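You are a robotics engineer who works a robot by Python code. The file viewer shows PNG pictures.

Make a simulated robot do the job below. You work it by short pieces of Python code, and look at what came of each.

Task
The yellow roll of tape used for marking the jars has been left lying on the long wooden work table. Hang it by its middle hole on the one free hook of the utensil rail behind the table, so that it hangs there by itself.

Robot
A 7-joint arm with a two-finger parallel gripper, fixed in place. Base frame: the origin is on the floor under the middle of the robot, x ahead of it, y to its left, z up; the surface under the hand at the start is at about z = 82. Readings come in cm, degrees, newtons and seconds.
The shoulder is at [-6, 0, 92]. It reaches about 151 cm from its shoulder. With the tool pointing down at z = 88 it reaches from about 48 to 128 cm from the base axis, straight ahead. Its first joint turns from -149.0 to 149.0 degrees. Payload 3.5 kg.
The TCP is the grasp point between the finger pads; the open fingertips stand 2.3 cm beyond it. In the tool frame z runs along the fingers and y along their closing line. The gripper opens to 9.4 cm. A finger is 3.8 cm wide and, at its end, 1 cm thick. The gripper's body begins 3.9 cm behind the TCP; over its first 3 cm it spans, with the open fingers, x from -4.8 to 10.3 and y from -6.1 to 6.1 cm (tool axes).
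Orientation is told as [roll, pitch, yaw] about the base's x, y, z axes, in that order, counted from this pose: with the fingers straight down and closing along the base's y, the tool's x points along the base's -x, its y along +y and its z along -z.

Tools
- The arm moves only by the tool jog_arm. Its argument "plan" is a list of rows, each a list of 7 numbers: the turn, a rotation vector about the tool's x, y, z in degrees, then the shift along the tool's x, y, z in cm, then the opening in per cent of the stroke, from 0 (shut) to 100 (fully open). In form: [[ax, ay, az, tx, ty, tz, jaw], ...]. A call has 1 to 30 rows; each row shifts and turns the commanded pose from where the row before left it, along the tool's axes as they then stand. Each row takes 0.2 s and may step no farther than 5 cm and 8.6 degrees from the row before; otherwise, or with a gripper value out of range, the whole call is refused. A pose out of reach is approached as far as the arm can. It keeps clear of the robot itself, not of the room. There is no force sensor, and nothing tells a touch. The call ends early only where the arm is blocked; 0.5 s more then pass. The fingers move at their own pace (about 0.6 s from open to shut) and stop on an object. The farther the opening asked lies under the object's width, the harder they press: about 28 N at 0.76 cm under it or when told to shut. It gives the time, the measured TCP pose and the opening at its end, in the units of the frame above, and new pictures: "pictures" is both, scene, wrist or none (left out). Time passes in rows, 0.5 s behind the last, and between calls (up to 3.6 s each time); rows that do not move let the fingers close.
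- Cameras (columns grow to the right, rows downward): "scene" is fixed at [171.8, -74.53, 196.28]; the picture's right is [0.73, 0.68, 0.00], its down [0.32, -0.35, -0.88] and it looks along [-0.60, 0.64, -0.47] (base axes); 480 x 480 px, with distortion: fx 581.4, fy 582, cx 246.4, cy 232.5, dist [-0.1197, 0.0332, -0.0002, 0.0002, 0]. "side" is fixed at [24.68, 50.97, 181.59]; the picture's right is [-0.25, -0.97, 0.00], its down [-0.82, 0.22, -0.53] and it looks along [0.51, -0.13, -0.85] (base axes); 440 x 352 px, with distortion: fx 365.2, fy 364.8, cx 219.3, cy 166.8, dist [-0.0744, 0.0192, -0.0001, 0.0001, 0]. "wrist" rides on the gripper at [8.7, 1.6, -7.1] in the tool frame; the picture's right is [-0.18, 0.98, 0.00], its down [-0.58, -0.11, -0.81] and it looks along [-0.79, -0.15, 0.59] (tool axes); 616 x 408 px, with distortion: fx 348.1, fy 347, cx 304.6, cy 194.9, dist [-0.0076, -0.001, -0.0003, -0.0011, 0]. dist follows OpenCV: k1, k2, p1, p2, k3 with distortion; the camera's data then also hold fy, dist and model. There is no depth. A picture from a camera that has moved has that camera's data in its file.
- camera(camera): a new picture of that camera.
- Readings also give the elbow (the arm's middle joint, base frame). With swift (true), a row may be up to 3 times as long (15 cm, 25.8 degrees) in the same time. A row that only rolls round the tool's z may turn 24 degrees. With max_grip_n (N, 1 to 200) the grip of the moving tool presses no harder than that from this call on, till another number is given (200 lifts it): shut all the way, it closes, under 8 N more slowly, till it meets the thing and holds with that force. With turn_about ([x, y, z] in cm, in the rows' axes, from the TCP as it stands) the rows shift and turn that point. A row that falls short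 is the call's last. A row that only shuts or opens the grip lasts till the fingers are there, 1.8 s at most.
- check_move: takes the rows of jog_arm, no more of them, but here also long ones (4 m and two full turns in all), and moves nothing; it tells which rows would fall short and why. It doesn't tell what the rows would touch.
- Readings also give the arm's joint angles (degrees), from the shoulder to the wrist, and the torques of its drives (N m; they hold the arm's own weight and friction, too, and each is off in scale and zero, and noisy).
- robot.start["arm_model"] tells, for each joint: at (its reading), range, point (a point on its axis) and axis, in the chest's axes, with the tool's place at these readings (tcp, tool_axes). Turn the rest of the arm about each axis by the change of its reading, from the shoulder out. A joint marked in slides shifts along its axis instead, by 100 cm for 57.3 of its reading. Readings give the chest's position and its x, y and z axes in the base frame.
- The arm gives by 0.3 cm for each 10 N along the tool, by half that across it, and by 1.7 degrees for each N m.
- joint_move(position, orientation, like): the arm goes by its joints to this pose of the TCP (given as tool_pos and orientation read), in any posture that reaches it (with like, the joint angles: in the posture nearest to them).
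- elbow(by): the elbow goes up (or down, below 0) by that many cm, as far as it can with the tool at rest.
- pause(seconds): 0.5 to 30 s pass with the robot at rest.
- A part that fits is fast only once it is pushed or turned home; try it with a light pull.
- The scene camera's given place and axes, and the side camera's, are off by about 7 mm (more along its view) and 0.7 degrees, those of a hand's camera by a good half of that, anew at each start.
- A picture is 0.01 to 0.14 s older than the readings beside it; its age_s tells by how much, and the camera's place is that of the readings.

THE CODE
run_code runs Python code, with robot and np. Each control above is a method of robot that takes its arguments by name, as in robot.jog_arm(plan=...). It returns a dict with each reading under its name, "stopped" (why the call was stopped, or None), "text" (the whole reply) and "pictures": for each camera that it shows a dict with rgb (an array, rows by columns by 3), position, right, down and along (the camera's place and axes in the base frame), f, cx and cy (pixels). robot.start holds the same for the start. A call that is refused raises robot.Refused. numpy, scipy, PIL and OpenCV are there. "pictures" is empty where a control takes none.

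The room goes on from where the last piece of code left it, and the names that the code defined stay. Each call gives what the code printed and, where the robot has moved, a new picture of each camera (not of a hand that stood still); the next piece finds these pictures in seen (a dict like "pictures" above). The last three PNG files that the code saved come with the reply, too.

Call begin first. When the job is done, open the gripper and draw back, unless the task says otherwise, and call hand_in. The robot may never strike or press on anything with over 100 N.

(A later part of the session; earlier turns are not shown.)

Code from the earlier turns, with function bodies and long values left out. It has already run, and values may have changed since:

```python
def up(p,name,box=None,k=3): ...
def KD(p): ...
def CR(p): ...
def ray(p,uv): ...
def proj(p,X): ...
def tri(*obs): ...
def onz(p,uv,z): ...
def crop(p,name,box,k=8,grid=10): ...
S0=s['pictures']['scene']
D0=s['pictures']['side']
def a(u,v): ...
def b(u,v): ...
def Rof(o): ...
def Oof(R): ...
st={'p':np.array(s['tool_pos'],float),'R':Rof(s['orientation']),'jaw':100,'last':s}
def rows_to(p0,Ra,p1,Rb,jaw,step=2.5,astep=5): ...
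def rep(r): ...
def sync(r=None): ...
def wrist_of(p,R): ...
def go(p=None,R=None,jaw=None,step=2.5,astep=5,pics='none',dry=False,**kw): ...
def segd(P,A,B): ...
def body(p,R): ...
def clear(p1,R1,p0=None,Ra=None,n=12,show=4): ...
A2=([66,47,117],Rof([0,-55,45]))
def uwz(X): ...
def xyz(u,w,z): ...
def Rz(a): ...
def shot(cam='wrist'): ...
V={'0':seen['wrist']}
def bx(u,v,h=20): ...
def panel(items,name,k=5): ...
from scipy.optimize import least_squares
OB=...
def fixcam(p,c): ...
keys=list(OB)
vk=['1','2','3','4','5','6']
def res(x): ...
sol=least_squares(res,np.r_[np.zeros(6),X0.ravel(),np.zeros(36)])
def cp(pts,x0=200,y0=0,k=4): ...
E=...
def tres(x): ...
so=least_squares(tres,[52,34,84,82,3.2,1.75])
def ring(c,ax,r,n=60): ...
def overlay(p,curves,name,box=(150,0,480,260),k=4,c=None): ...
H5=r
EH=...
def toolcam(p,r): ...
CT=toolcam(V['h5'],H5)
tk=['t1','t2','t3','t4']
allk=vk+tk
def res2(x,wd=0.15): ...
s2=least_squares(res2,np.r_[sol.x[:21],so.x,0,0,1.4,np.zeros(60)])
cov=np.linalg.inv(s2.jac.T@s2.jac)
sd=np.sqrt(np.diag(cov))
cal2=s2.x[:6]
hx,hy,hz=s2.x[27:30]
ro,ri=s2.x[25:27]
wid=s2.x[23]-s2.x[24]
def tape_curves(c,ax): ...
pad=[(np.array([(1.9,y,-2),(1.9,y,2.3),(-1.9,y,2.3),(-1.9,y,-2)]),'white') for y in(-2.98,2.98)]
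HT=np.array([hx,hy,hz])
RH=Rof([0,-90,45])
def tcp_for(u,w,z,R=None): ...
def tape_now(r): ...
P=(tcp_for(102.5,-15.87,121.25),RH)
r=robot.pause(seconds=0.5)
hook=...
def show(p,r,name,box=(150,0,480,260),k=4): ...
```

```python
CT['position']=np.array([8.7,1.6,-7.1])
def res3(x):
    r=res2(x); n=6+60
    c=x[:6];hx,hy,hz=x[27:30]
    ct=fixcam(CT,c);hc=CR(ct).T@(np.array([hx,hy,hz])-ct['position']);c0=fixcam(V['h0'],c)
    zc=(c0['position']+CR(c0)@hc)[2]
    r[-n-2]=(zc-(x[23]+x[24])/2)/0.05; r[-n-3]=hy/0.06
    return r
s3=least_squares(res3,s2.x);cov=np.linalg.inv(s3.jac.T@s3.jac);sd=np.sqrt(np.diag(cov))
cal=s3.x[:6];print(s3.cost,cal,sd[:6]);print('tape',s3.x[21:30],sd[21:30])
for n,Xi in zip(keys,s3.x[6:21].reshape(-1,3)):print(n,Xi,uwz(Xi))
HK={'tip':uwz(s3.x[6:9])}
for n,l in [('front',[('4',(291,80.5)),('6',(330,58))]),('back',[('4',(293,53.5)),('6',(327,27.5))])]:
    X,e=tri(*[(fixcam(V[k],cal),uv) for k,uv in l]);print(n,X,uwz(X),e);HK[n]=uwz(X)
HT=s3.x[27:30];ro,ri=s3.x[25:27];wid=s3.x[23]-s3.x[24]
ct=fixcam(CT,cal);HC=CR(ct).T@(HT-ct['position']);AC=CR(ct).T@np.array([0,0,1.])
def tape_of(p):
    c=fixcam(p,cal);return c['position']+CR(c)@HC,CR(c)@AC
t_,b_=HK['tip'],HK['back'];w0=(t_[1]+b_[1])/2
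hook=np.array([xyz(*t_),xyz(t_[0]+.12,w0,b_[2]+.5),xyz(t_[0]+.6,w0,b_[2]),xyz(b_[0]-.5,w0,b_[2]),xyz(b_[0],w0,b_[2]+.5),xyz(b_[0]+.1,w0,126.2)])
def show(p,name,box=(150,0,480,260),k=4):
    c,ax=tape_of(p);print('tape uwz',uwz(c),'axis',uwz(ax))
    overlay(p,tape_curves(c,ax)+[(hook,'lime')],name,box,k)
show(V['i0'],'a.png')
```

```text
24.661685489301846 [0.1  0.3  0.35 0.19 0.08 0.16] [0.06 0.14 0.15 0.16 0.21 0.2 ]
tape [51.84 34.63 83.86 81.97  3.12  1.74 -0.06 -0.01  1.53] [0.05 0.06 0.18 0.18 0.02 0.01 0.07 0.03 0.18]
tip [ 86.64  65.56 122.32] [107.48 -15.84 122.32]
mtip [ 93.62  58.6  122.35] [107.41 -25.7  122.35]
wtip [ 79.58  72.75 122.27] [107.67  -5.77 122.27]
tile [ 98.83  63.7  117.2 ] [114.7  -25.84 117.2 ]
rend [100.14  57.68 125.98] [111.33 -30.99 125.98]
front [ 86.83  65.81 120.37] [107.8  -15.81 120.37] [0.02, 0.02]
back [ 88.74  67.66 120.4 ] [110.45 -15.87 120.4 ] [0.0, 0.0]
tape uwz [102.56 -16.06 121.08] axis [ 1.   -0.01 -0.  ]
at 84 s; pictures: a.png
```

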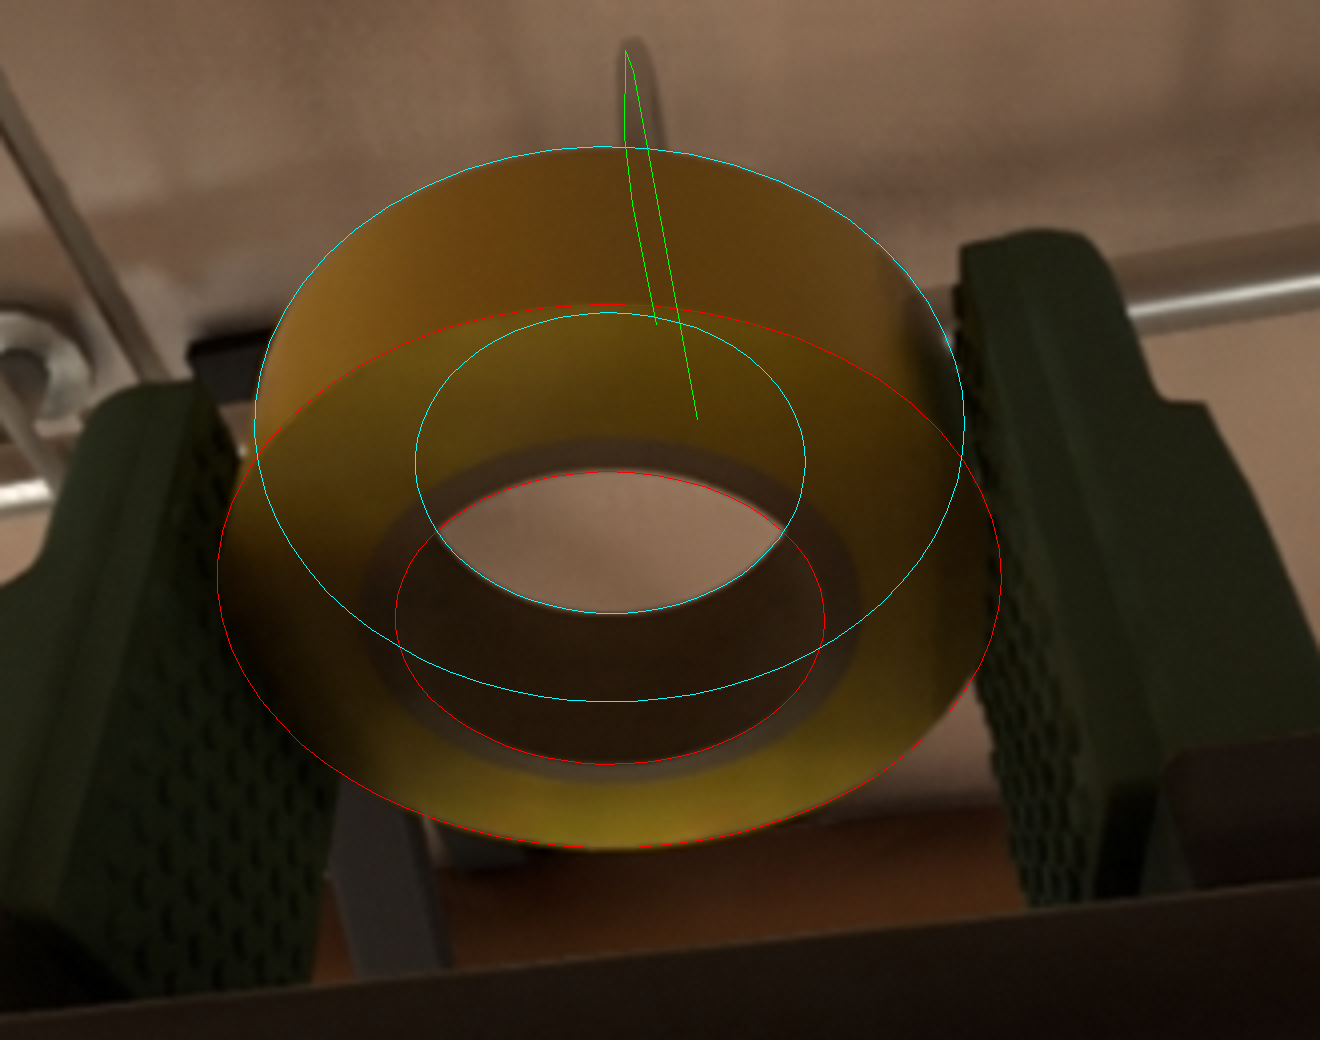

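```python
def tape_to(u,w,z,step=0.5,key='i'):
    c,_=tape_of(V['cur']);d=xyz(u,w,z)-c
    go(st['p']+d,step=step); robot.pause(seconds=0.5); V['cur']=V[key]=shot()
    print('tape',uwz(tape_of(V['cur'])[0]))
V['cur']=V['i0']
tape_to(105.8,-15.83,121.27,key='i1')
show(V['cur'],'a.png')
```

```text
t 86.2 pos [84.64, 63.2, 121.18] ori [41.5, -89.8, 3.2] open 5.96 stopped None 
  q [-33.0, 107.4, 11.9, 13.3, 34.7, -21.0, -32.7] tq [0.65, 25.5, 6.08, 5.88, 0.34, -0.22, -0.78]
  err [ 0.35 -0.18  0.05] 0.36
tape [105.88 -15.87 121.35]
tape uwz [105.88 -15.87 121.35] axis [ 1.   -0.01 -0.  ]
at 87 s; pictures: scene, wrist, side, a.png
```

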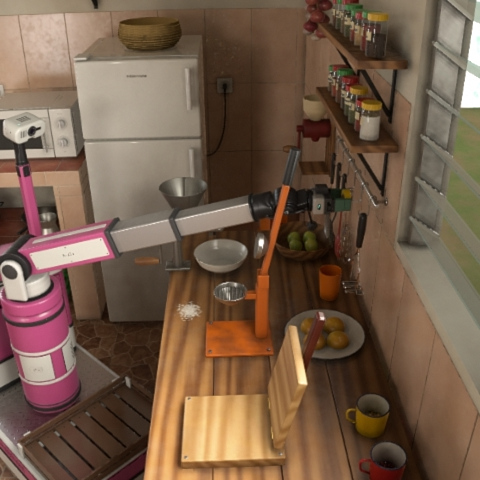

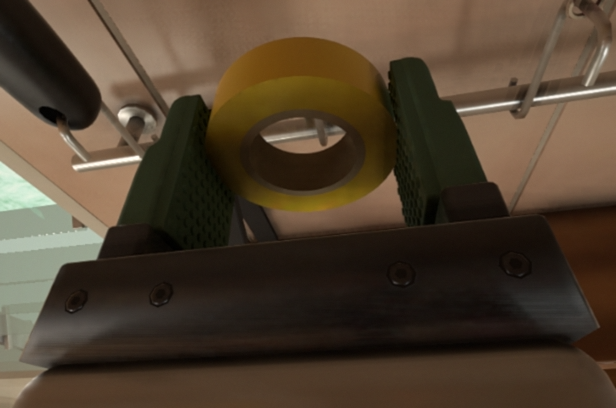

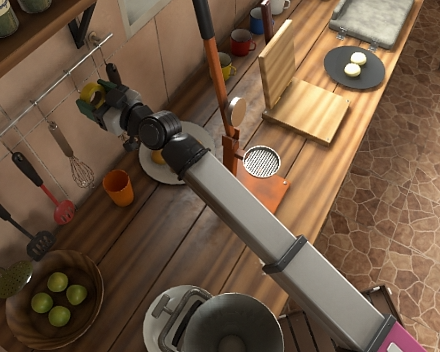

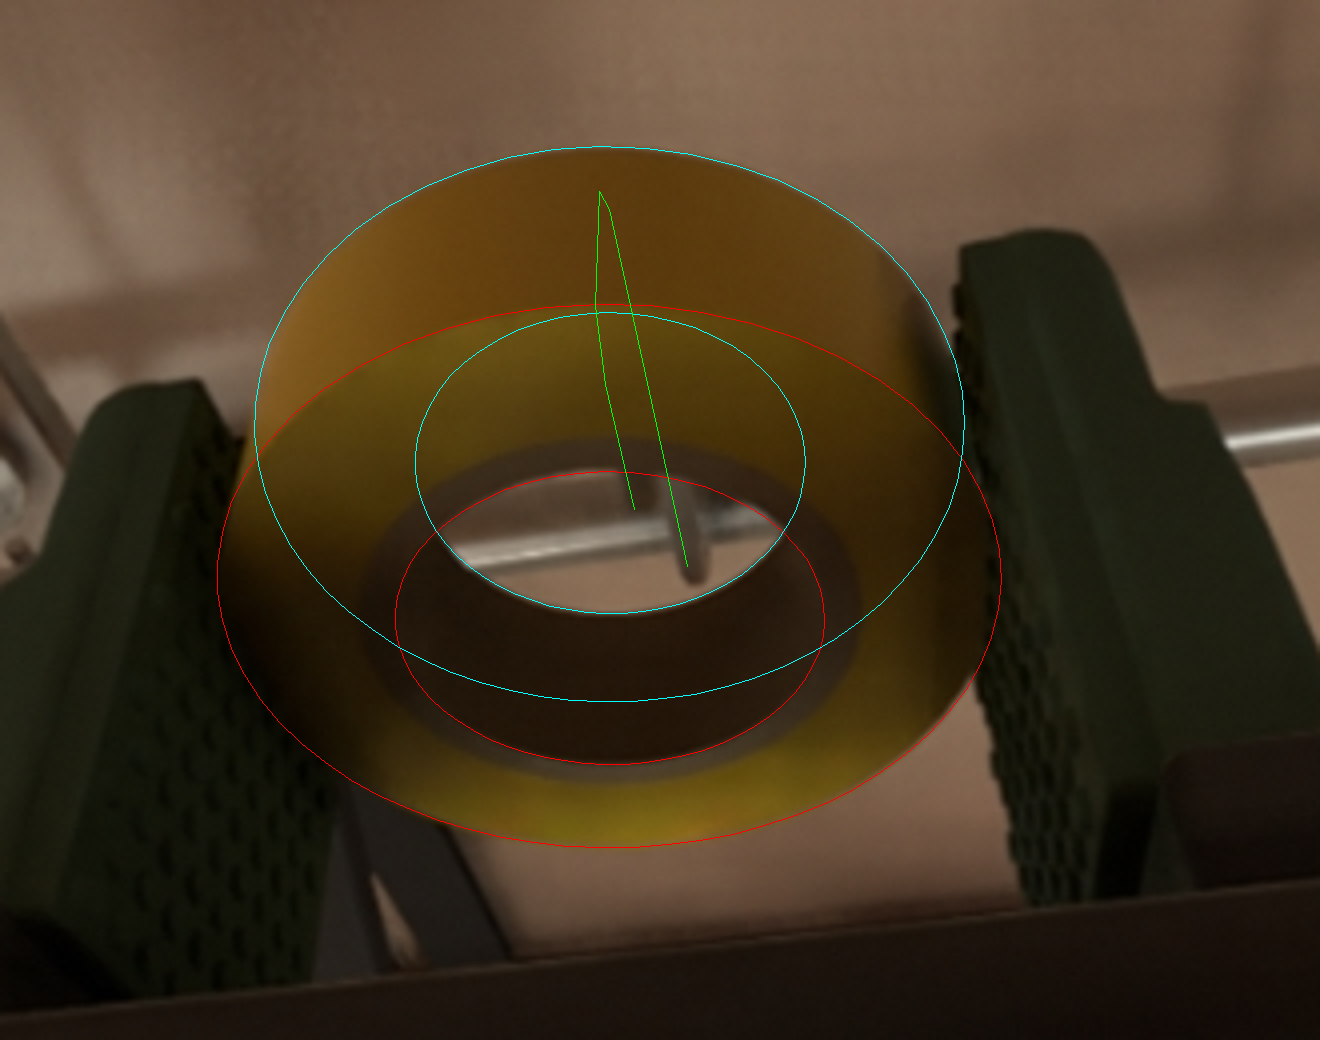

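```python
tape_to(107.4,-15.83,121.27,step=0.3,key='i2')
show(V['cur'],'a.png')
```

```text
t 88.3 pos [85.69, 64.22, 120.97] ori [41.1, -89.9, 3.6] open 5.96 stopped None 
  q [-33.2, 107.1, 12.3, 13.7, 34.8, -20.6, -32.9] tq [1.28, 26.58, 6.17, 6.15, 0.38, -0.25, -0.77]
  err [ 0.37 -0.28 -0.08] 0.32
tape [107.39 -15.99 121.1 ]
tape uwz [107.39 -15.99 121.1 ] axis [ 1.   -0.01 -0.  ]
at 89 s; pictures: scene, wrist, side, a.png
```

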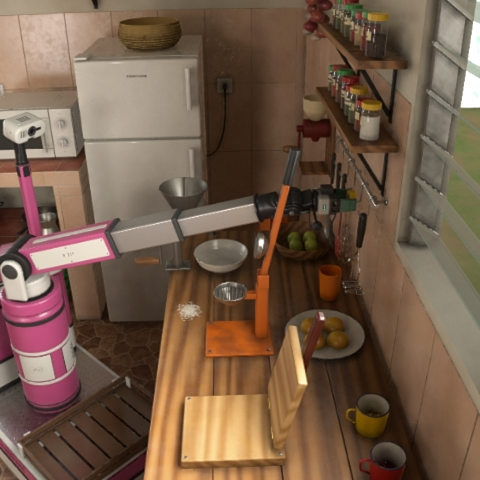

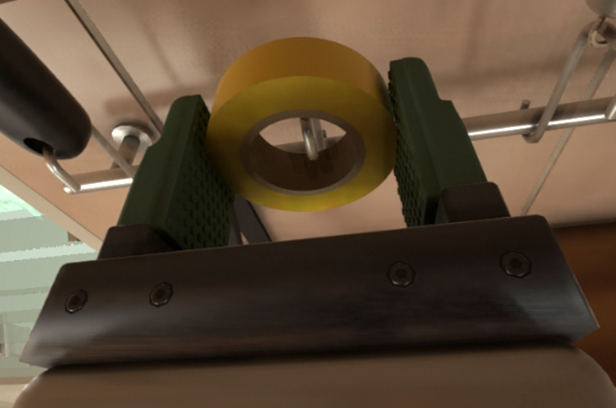

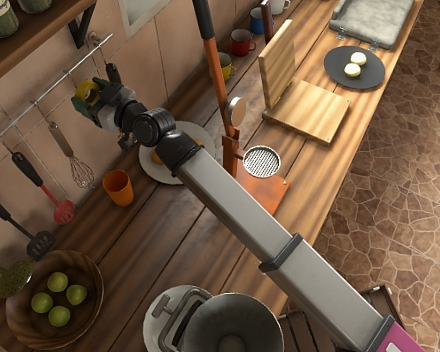

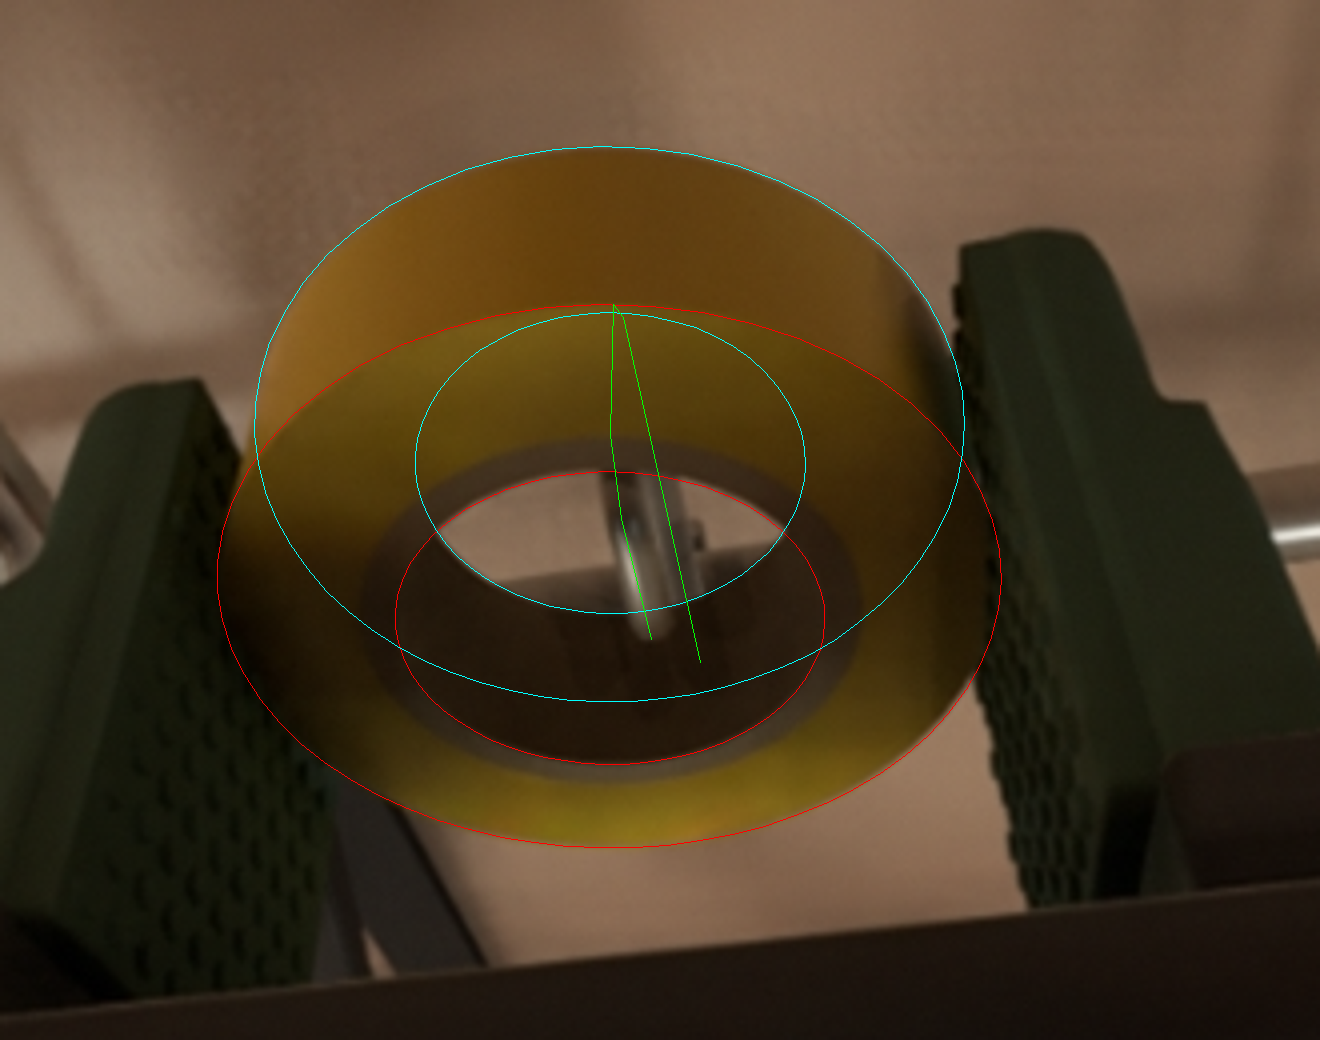

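```python
tape_to(109.0,-15.85,121.1,step=0.3,key='i3')
show(V['cur'],'a.png')
```

```text
t 90.4 pos [86.68, 65.5, 120.99] ori [42.1, -89.8, 2.8] open 5.96 stopped None 
  q [-33.5, 106.8, 12.7, 14.1, 34.4, -20.3, -32.6] tq [1.16, 26.77, 6.22, 5.81, 0.26, -0.28, -0.69]
  err [ 0.33 -0.24 -0.06] 0.22
tape [108.97 -15.76 121.21]
tape uwz [108.97 -15.76 121.21] axis [ 1.   -0.01 -0.  ]
at 91 s; pictures: scene, wrist, side, a.png
```

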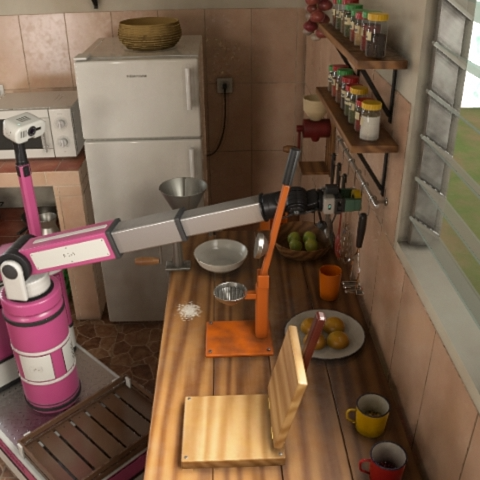

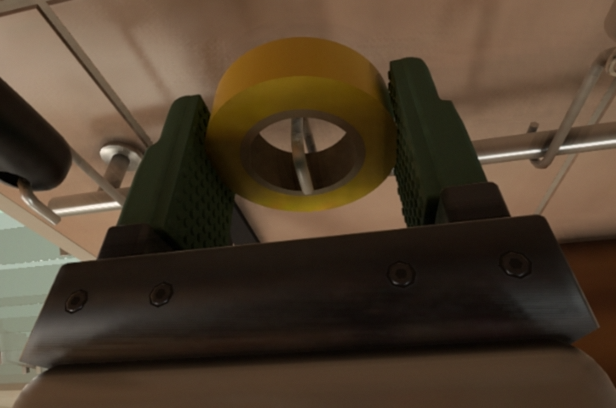

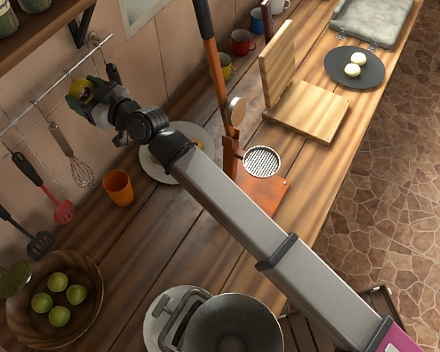

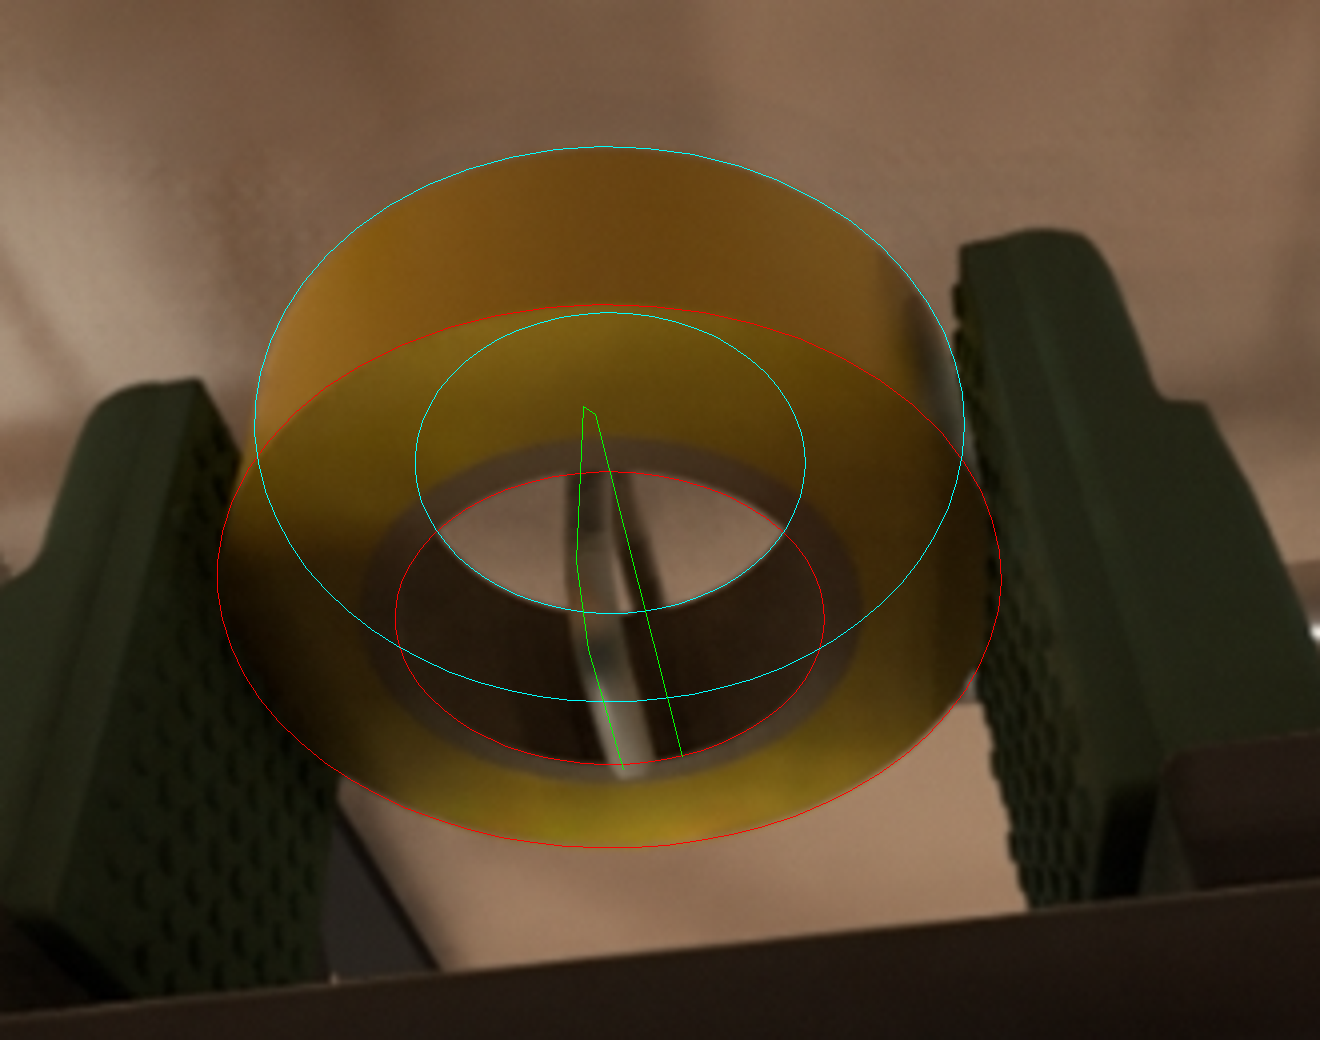

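```python
tape_to(109.0,-15.82,120.0,step=0.3,key='i4')
show(V['cur'],'a.png')
tape_to(109.0,-15.82,119.1,step=0.25,key='i5')
show(V['cur'],'b.png')
```

```text
t 92.2 pos [86.73, 65.56, 119.8] ori [49.4, -89.8, -4.6] open 5.96 stopped None 
  q [-33.5, 106.2, 12.7, 14.0, 35.6, -19.7, -33.8] tq [1.44, 26.76, 5.86, 5.38, 0.42, -0.15, -0.79]
  err [ 0.32 -0.17 -0.04] 0.28
tape [109.1  -15.87 119.97]
tape uwz [109.1  -15.87 119.97] axis [ 1.   -0.01 -0.  ]
t 93.8 pos [86.69, 65.68, 118.99] ori [36.2, -89.8, 8.5] open 5.96 stopped None 
  q [-33.5, 105.7, 12.6, 13.9, 36.0, -19.3, -34.3] tq [1.26, 24.33, 3.42, 2.98, 0.33, -0.62, -0.75]
  err [ 0.38 -0.01  0.02] 0.36
tape [109.1  -15.65 119.23]
tape uwz [109.1  -15.65 119.23] axis [ 1.   -0.01 -0.  ]
at 94 s; pictures: scene, wrist, side, a.png, b.png
```

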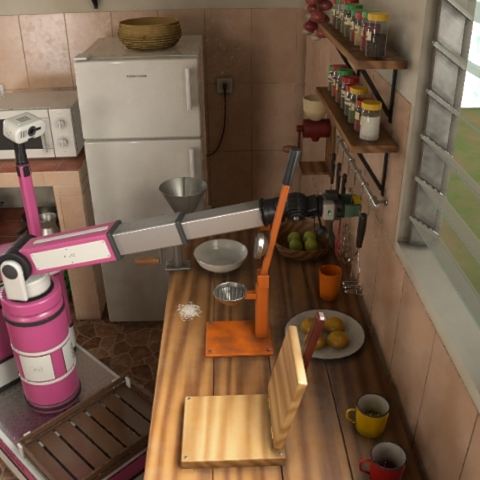

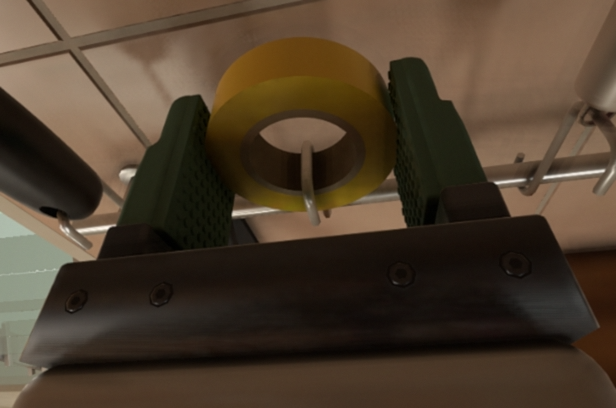

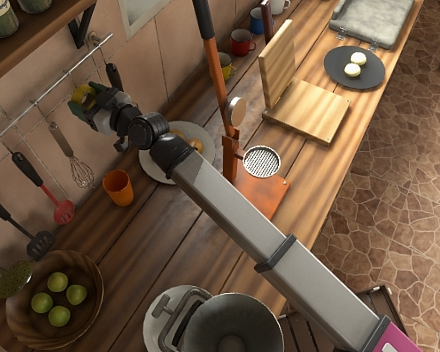

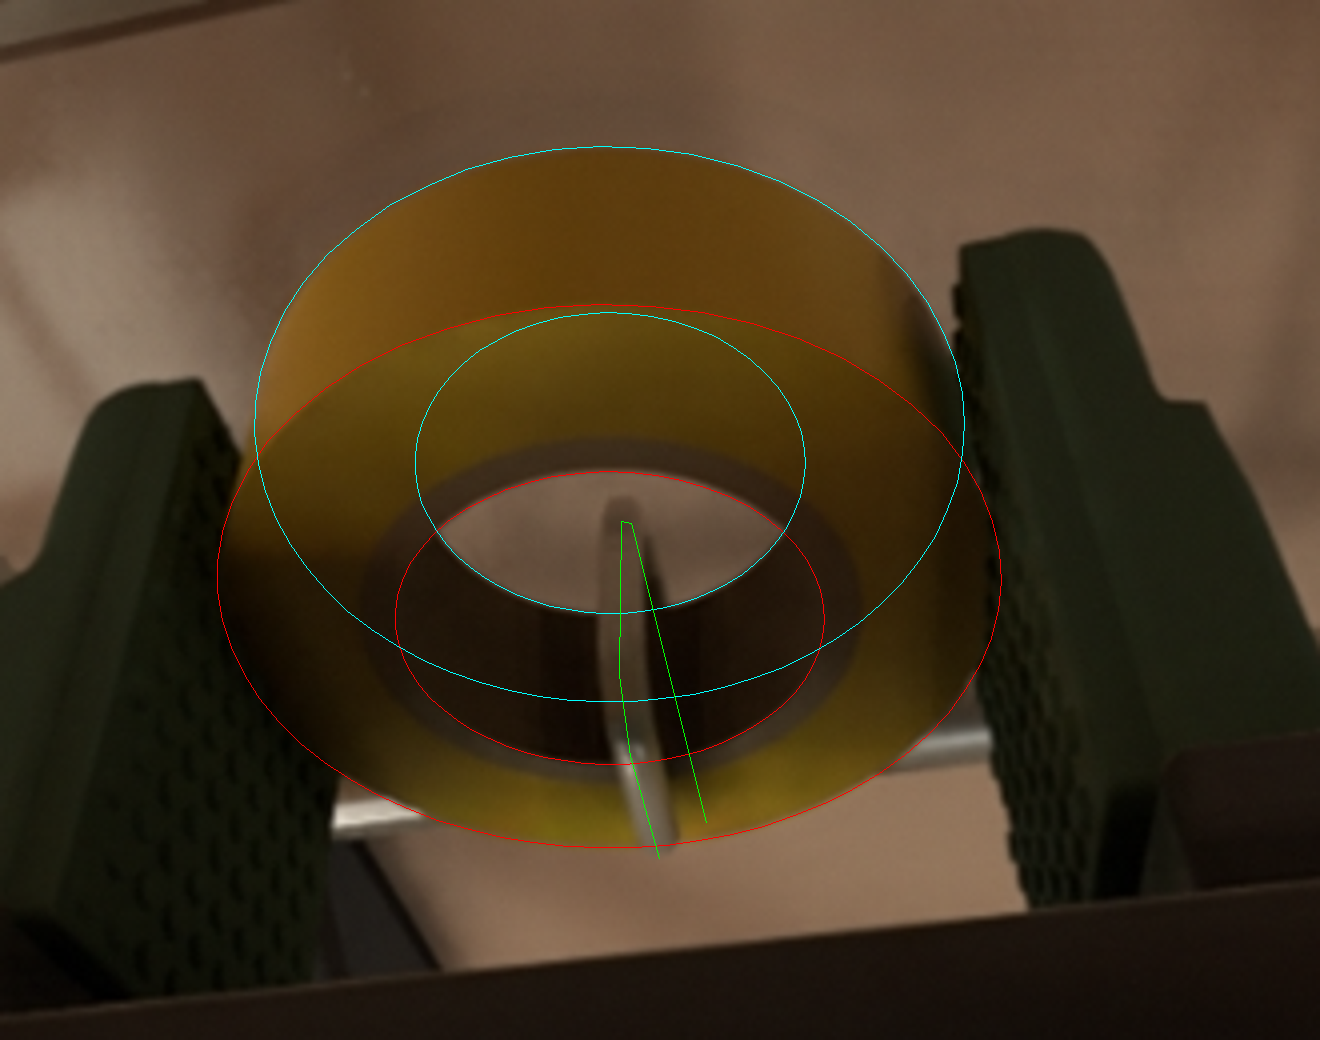

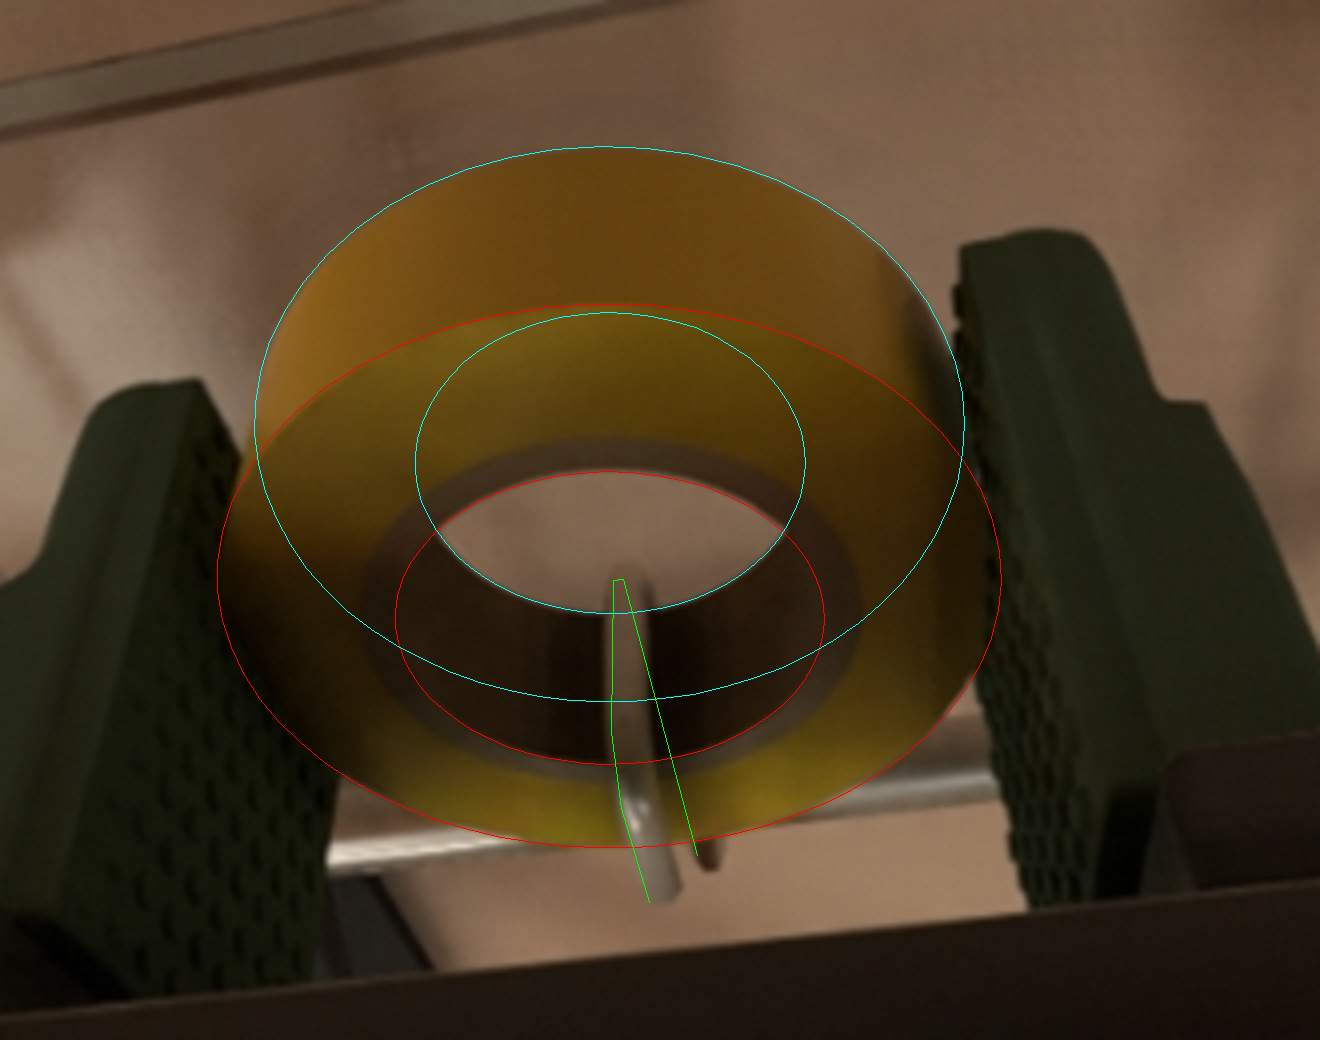

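```python
r=robot.jog_arm(plan=[[0,0,0,0,0,0,j] for j in (60,68,76,84,92)],pictures='none');rep(r);st['jaw']=92;st['last']=r
r=robot.pause(seconds=2);rep(r)
crop(shot(),'a.png',(150,0,480,260),4,20)
```

```text
t 95.7 pos [86.54, 65.56, 119.03] ori [-58.4, -89.9, 103.2] open 8.64 stopped None 
  q [-33.6, 105.7, 12.6, 13.9, 35.9, -19.3, -34.5] tq [1.61, 26.6, 5.25, 4.72, 0.25, -0.25, -0.67]
t 97.7 pos [86.54, 65.56, 119.03] ori [-56.9, -89.8, 101.7] open 8.64 stopped None 
  q [-33.6, 105.7, 12.6, 13.9, 35.9, -19.3, -34.5] tq [1.61, 26.52, 5.91, 5.17, 0.4, -0.24, -0.81]
at 98 s; pictures: scene, wrist, side, a.png
```

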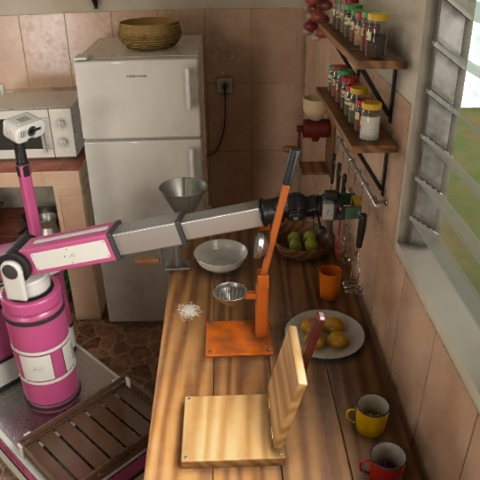

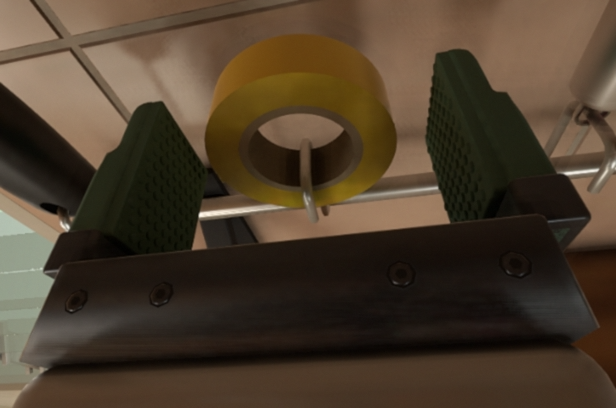

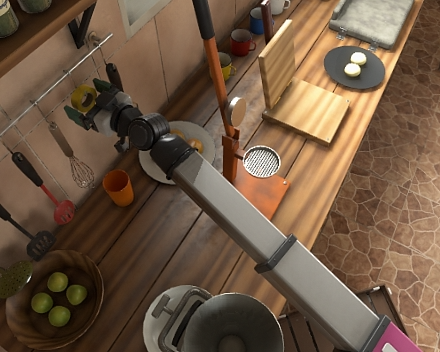

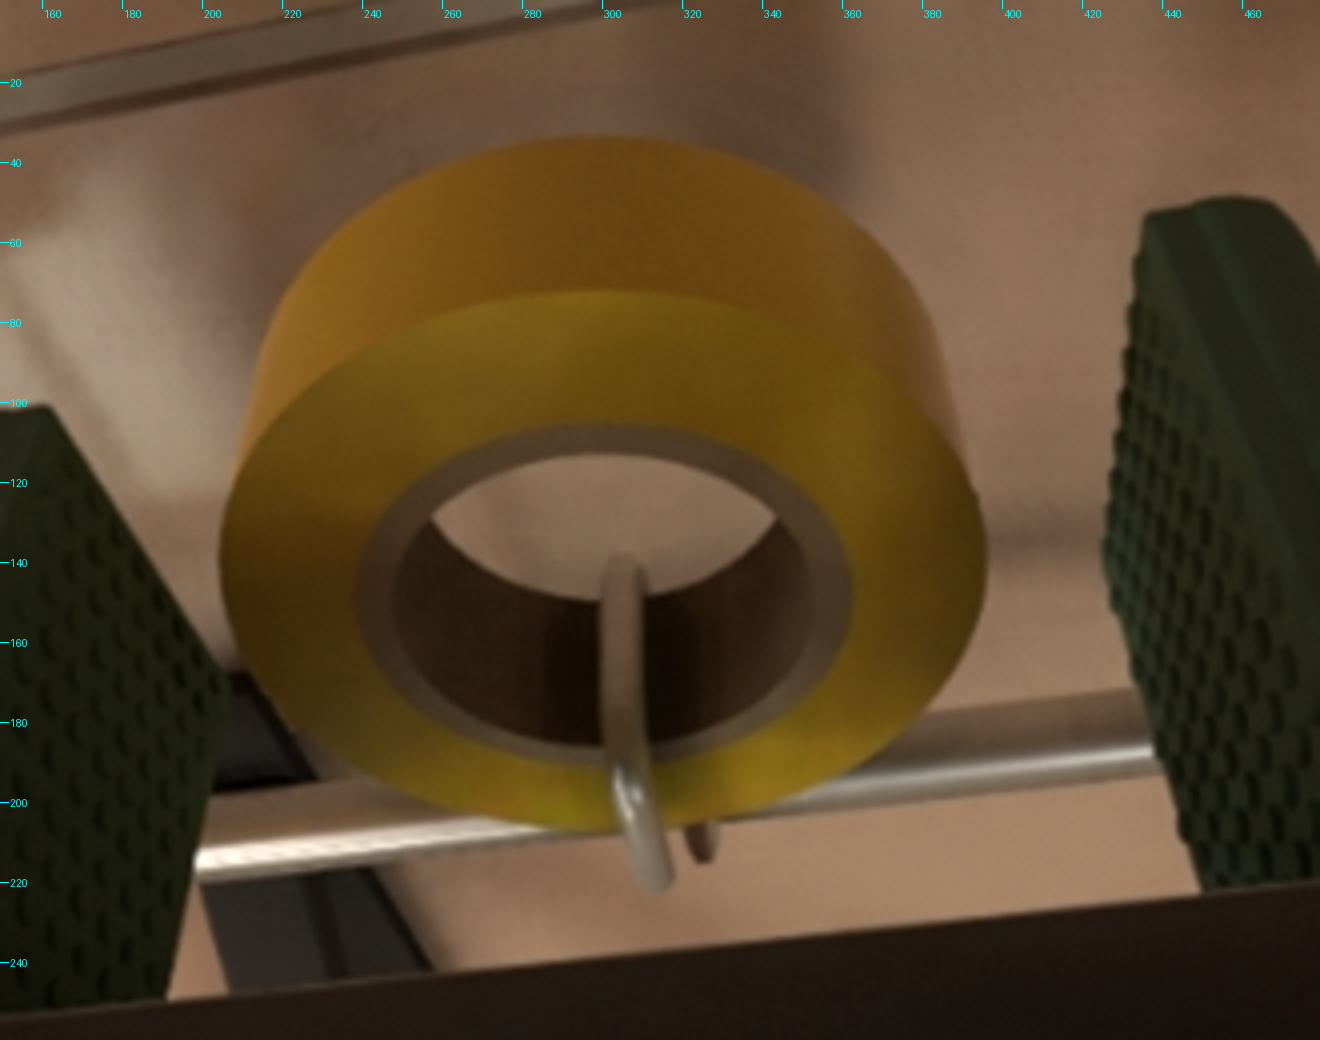

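```python
go(st['p']-RH[:,2]*9,step=1)
clear(*A2); go(*A2,jaw=100,step=2,astep=4)
r=robot.pause(seconds=5);rep(r)
F={c:shot(c) for c in('wrist','side','scene')}
crop(F['wrist'],'a.png',(200,50,450,230),4,0)
panel([(D0,(0,0,260,260)),(F['side'],(0,0,260,260))],'b.png',3)
panel([(S0,(140,110,420,380)),(F['scene'],(140,110,420,380))],'c.png',3)
```

```text
t 100.1 pos [80.21, 59.19, 118.99] ori [-55.7, -89.9, 100.4] open 8.64 stopped None 
  q [-32.3, 107.2, 10.2, 11.4, 36.5, -21.2, -34.8] tq [1.0, 23.3, 6.29, 6.09, 0.4, -0.23, -0.67]
  err [ 0.26 -0.14  0.02] 0.32
[('whisk', (5.1, 'finger', 0.0)), ('funnel', (5.3, 'boom', 0.0)), ('grinder', (6.0, 'boom', 0.0)), ('masher', (6.3, 'finger', 0.0))]
t 102.6 pos [66.21, 46.76, 116.88] ori [-0.1, -54.9, 44.8] open 9.38 stopped None 
  q [-30.5, 115.8, 6.9, 8.1, 13.1, -62.4, -14.5] tq [1.41, 20.59, 9.93, 9.09, 0.3, -0.39, -0.68]
  err [ 0.21 -0.24 -0.12] 0.3
t 107.6 pos [66.21, 46.77, 116.88] ori [-0.2, -54.9, 44.8] open 9.38 stopped None 
  q [-30.5, 115.8, 6.9, 8.2, 13.1, -62.4, -14.5] tq [1.47, 19.78, 10.12, 8.77, 0.39, -0.37, -0.76]
at 108 s; pictures: scene, wrist, side, a.png, b.png, c.png
```

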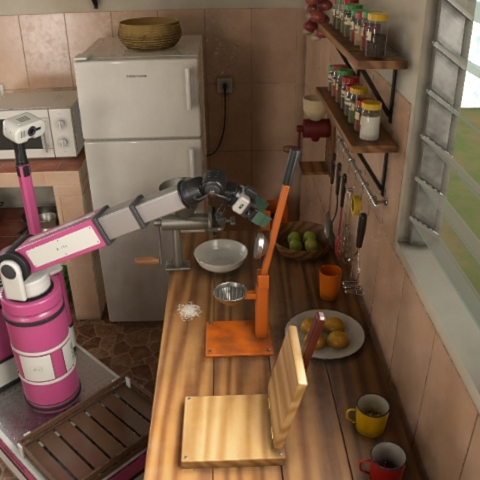

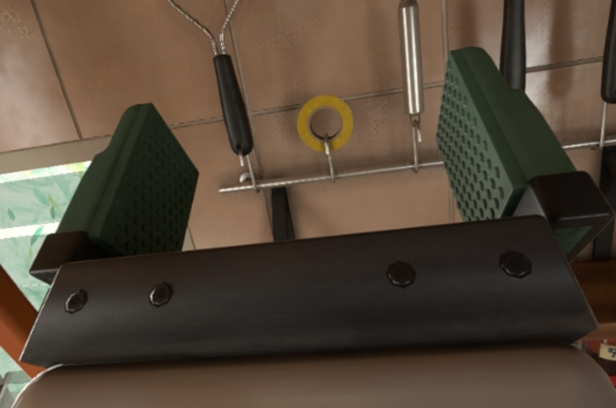

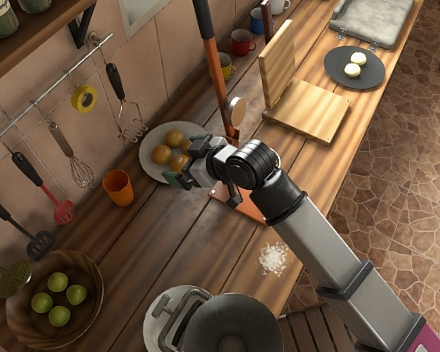

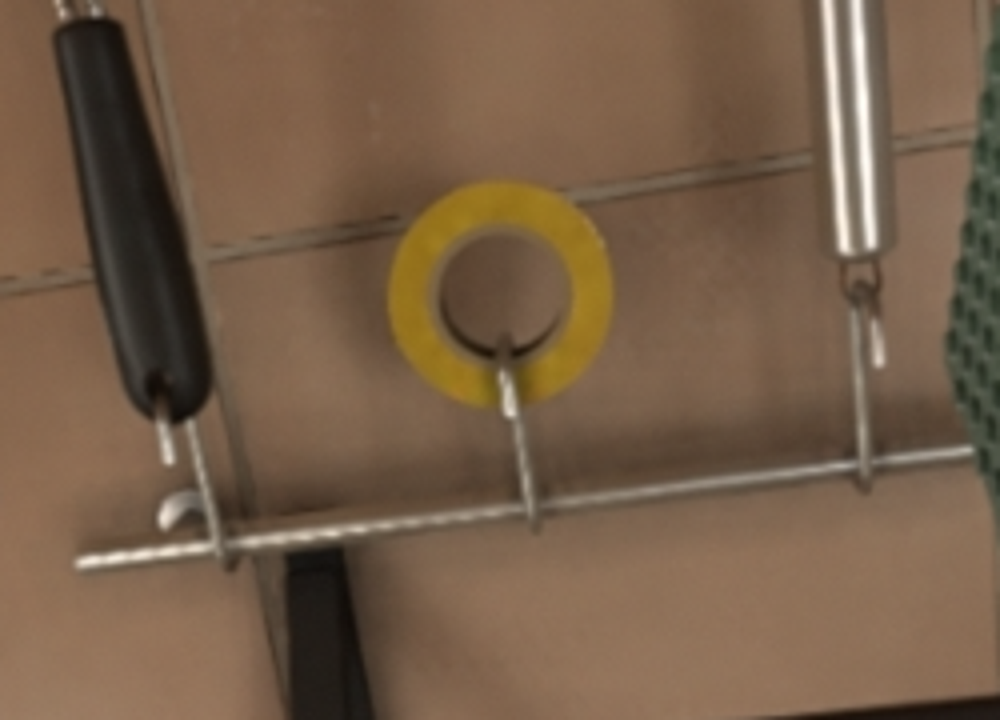

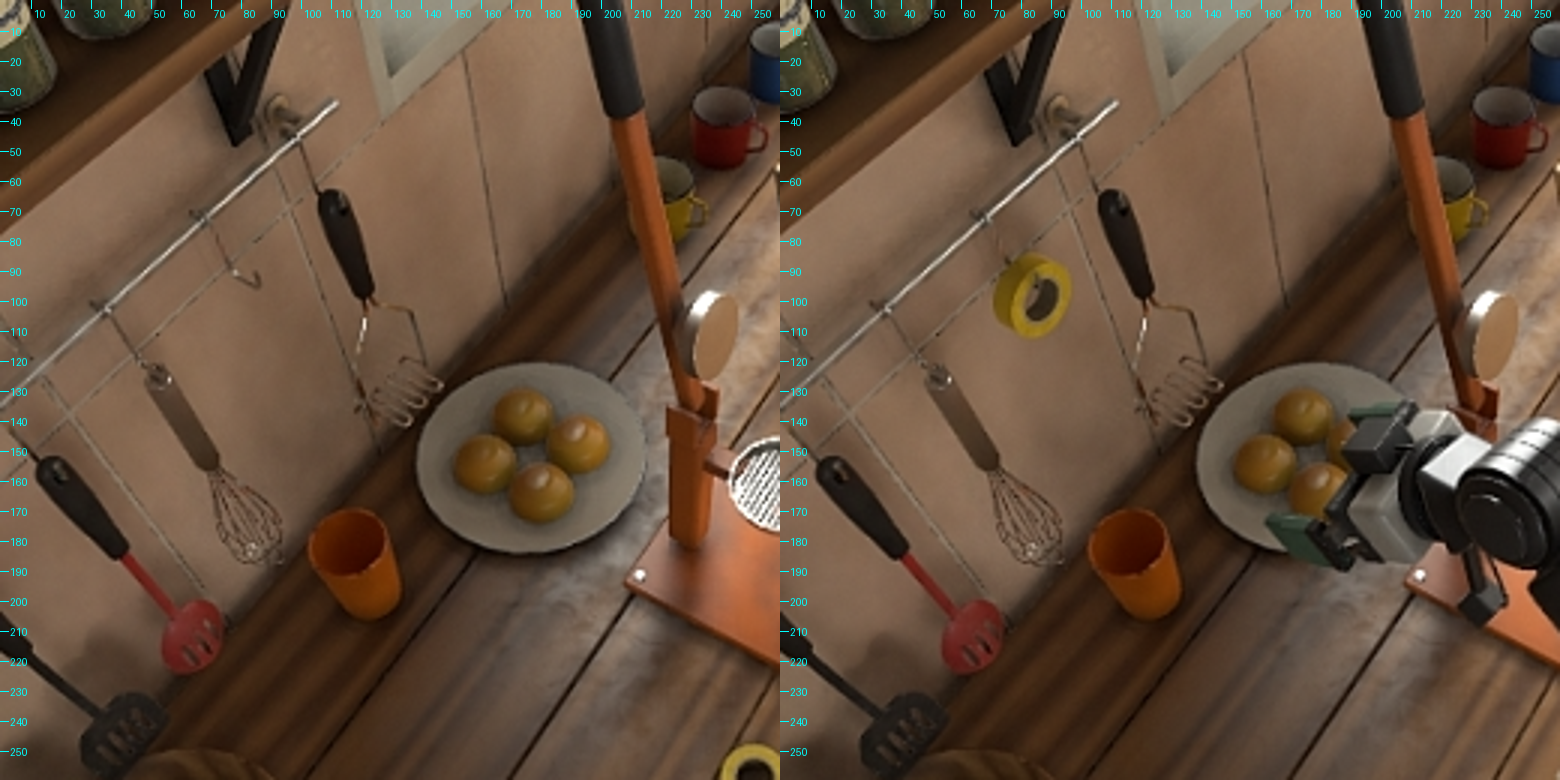

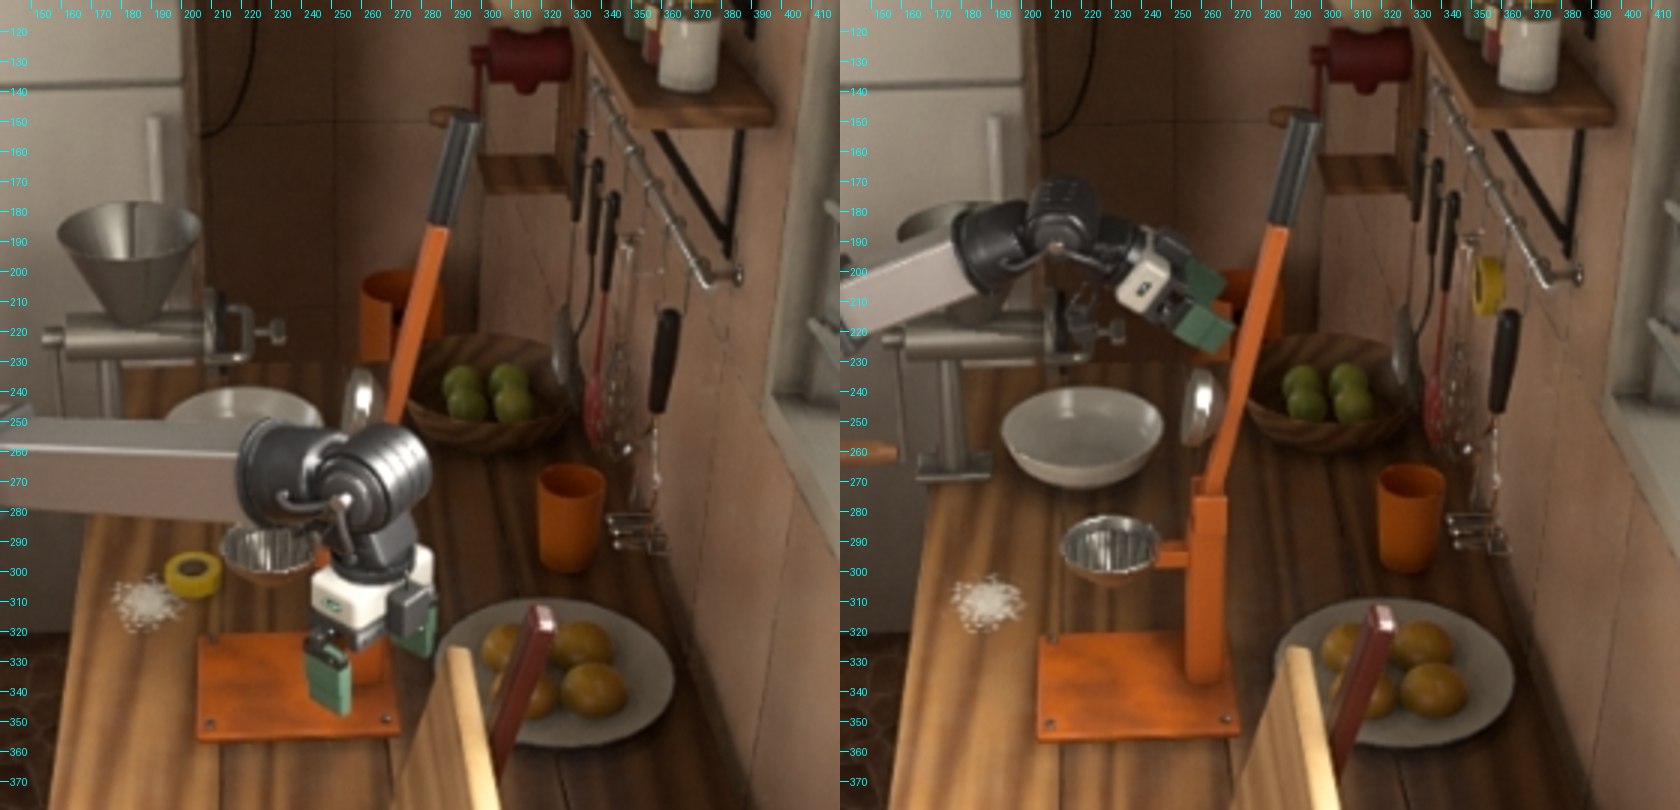

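Request:
hand_in()

```text
Handed in.
```

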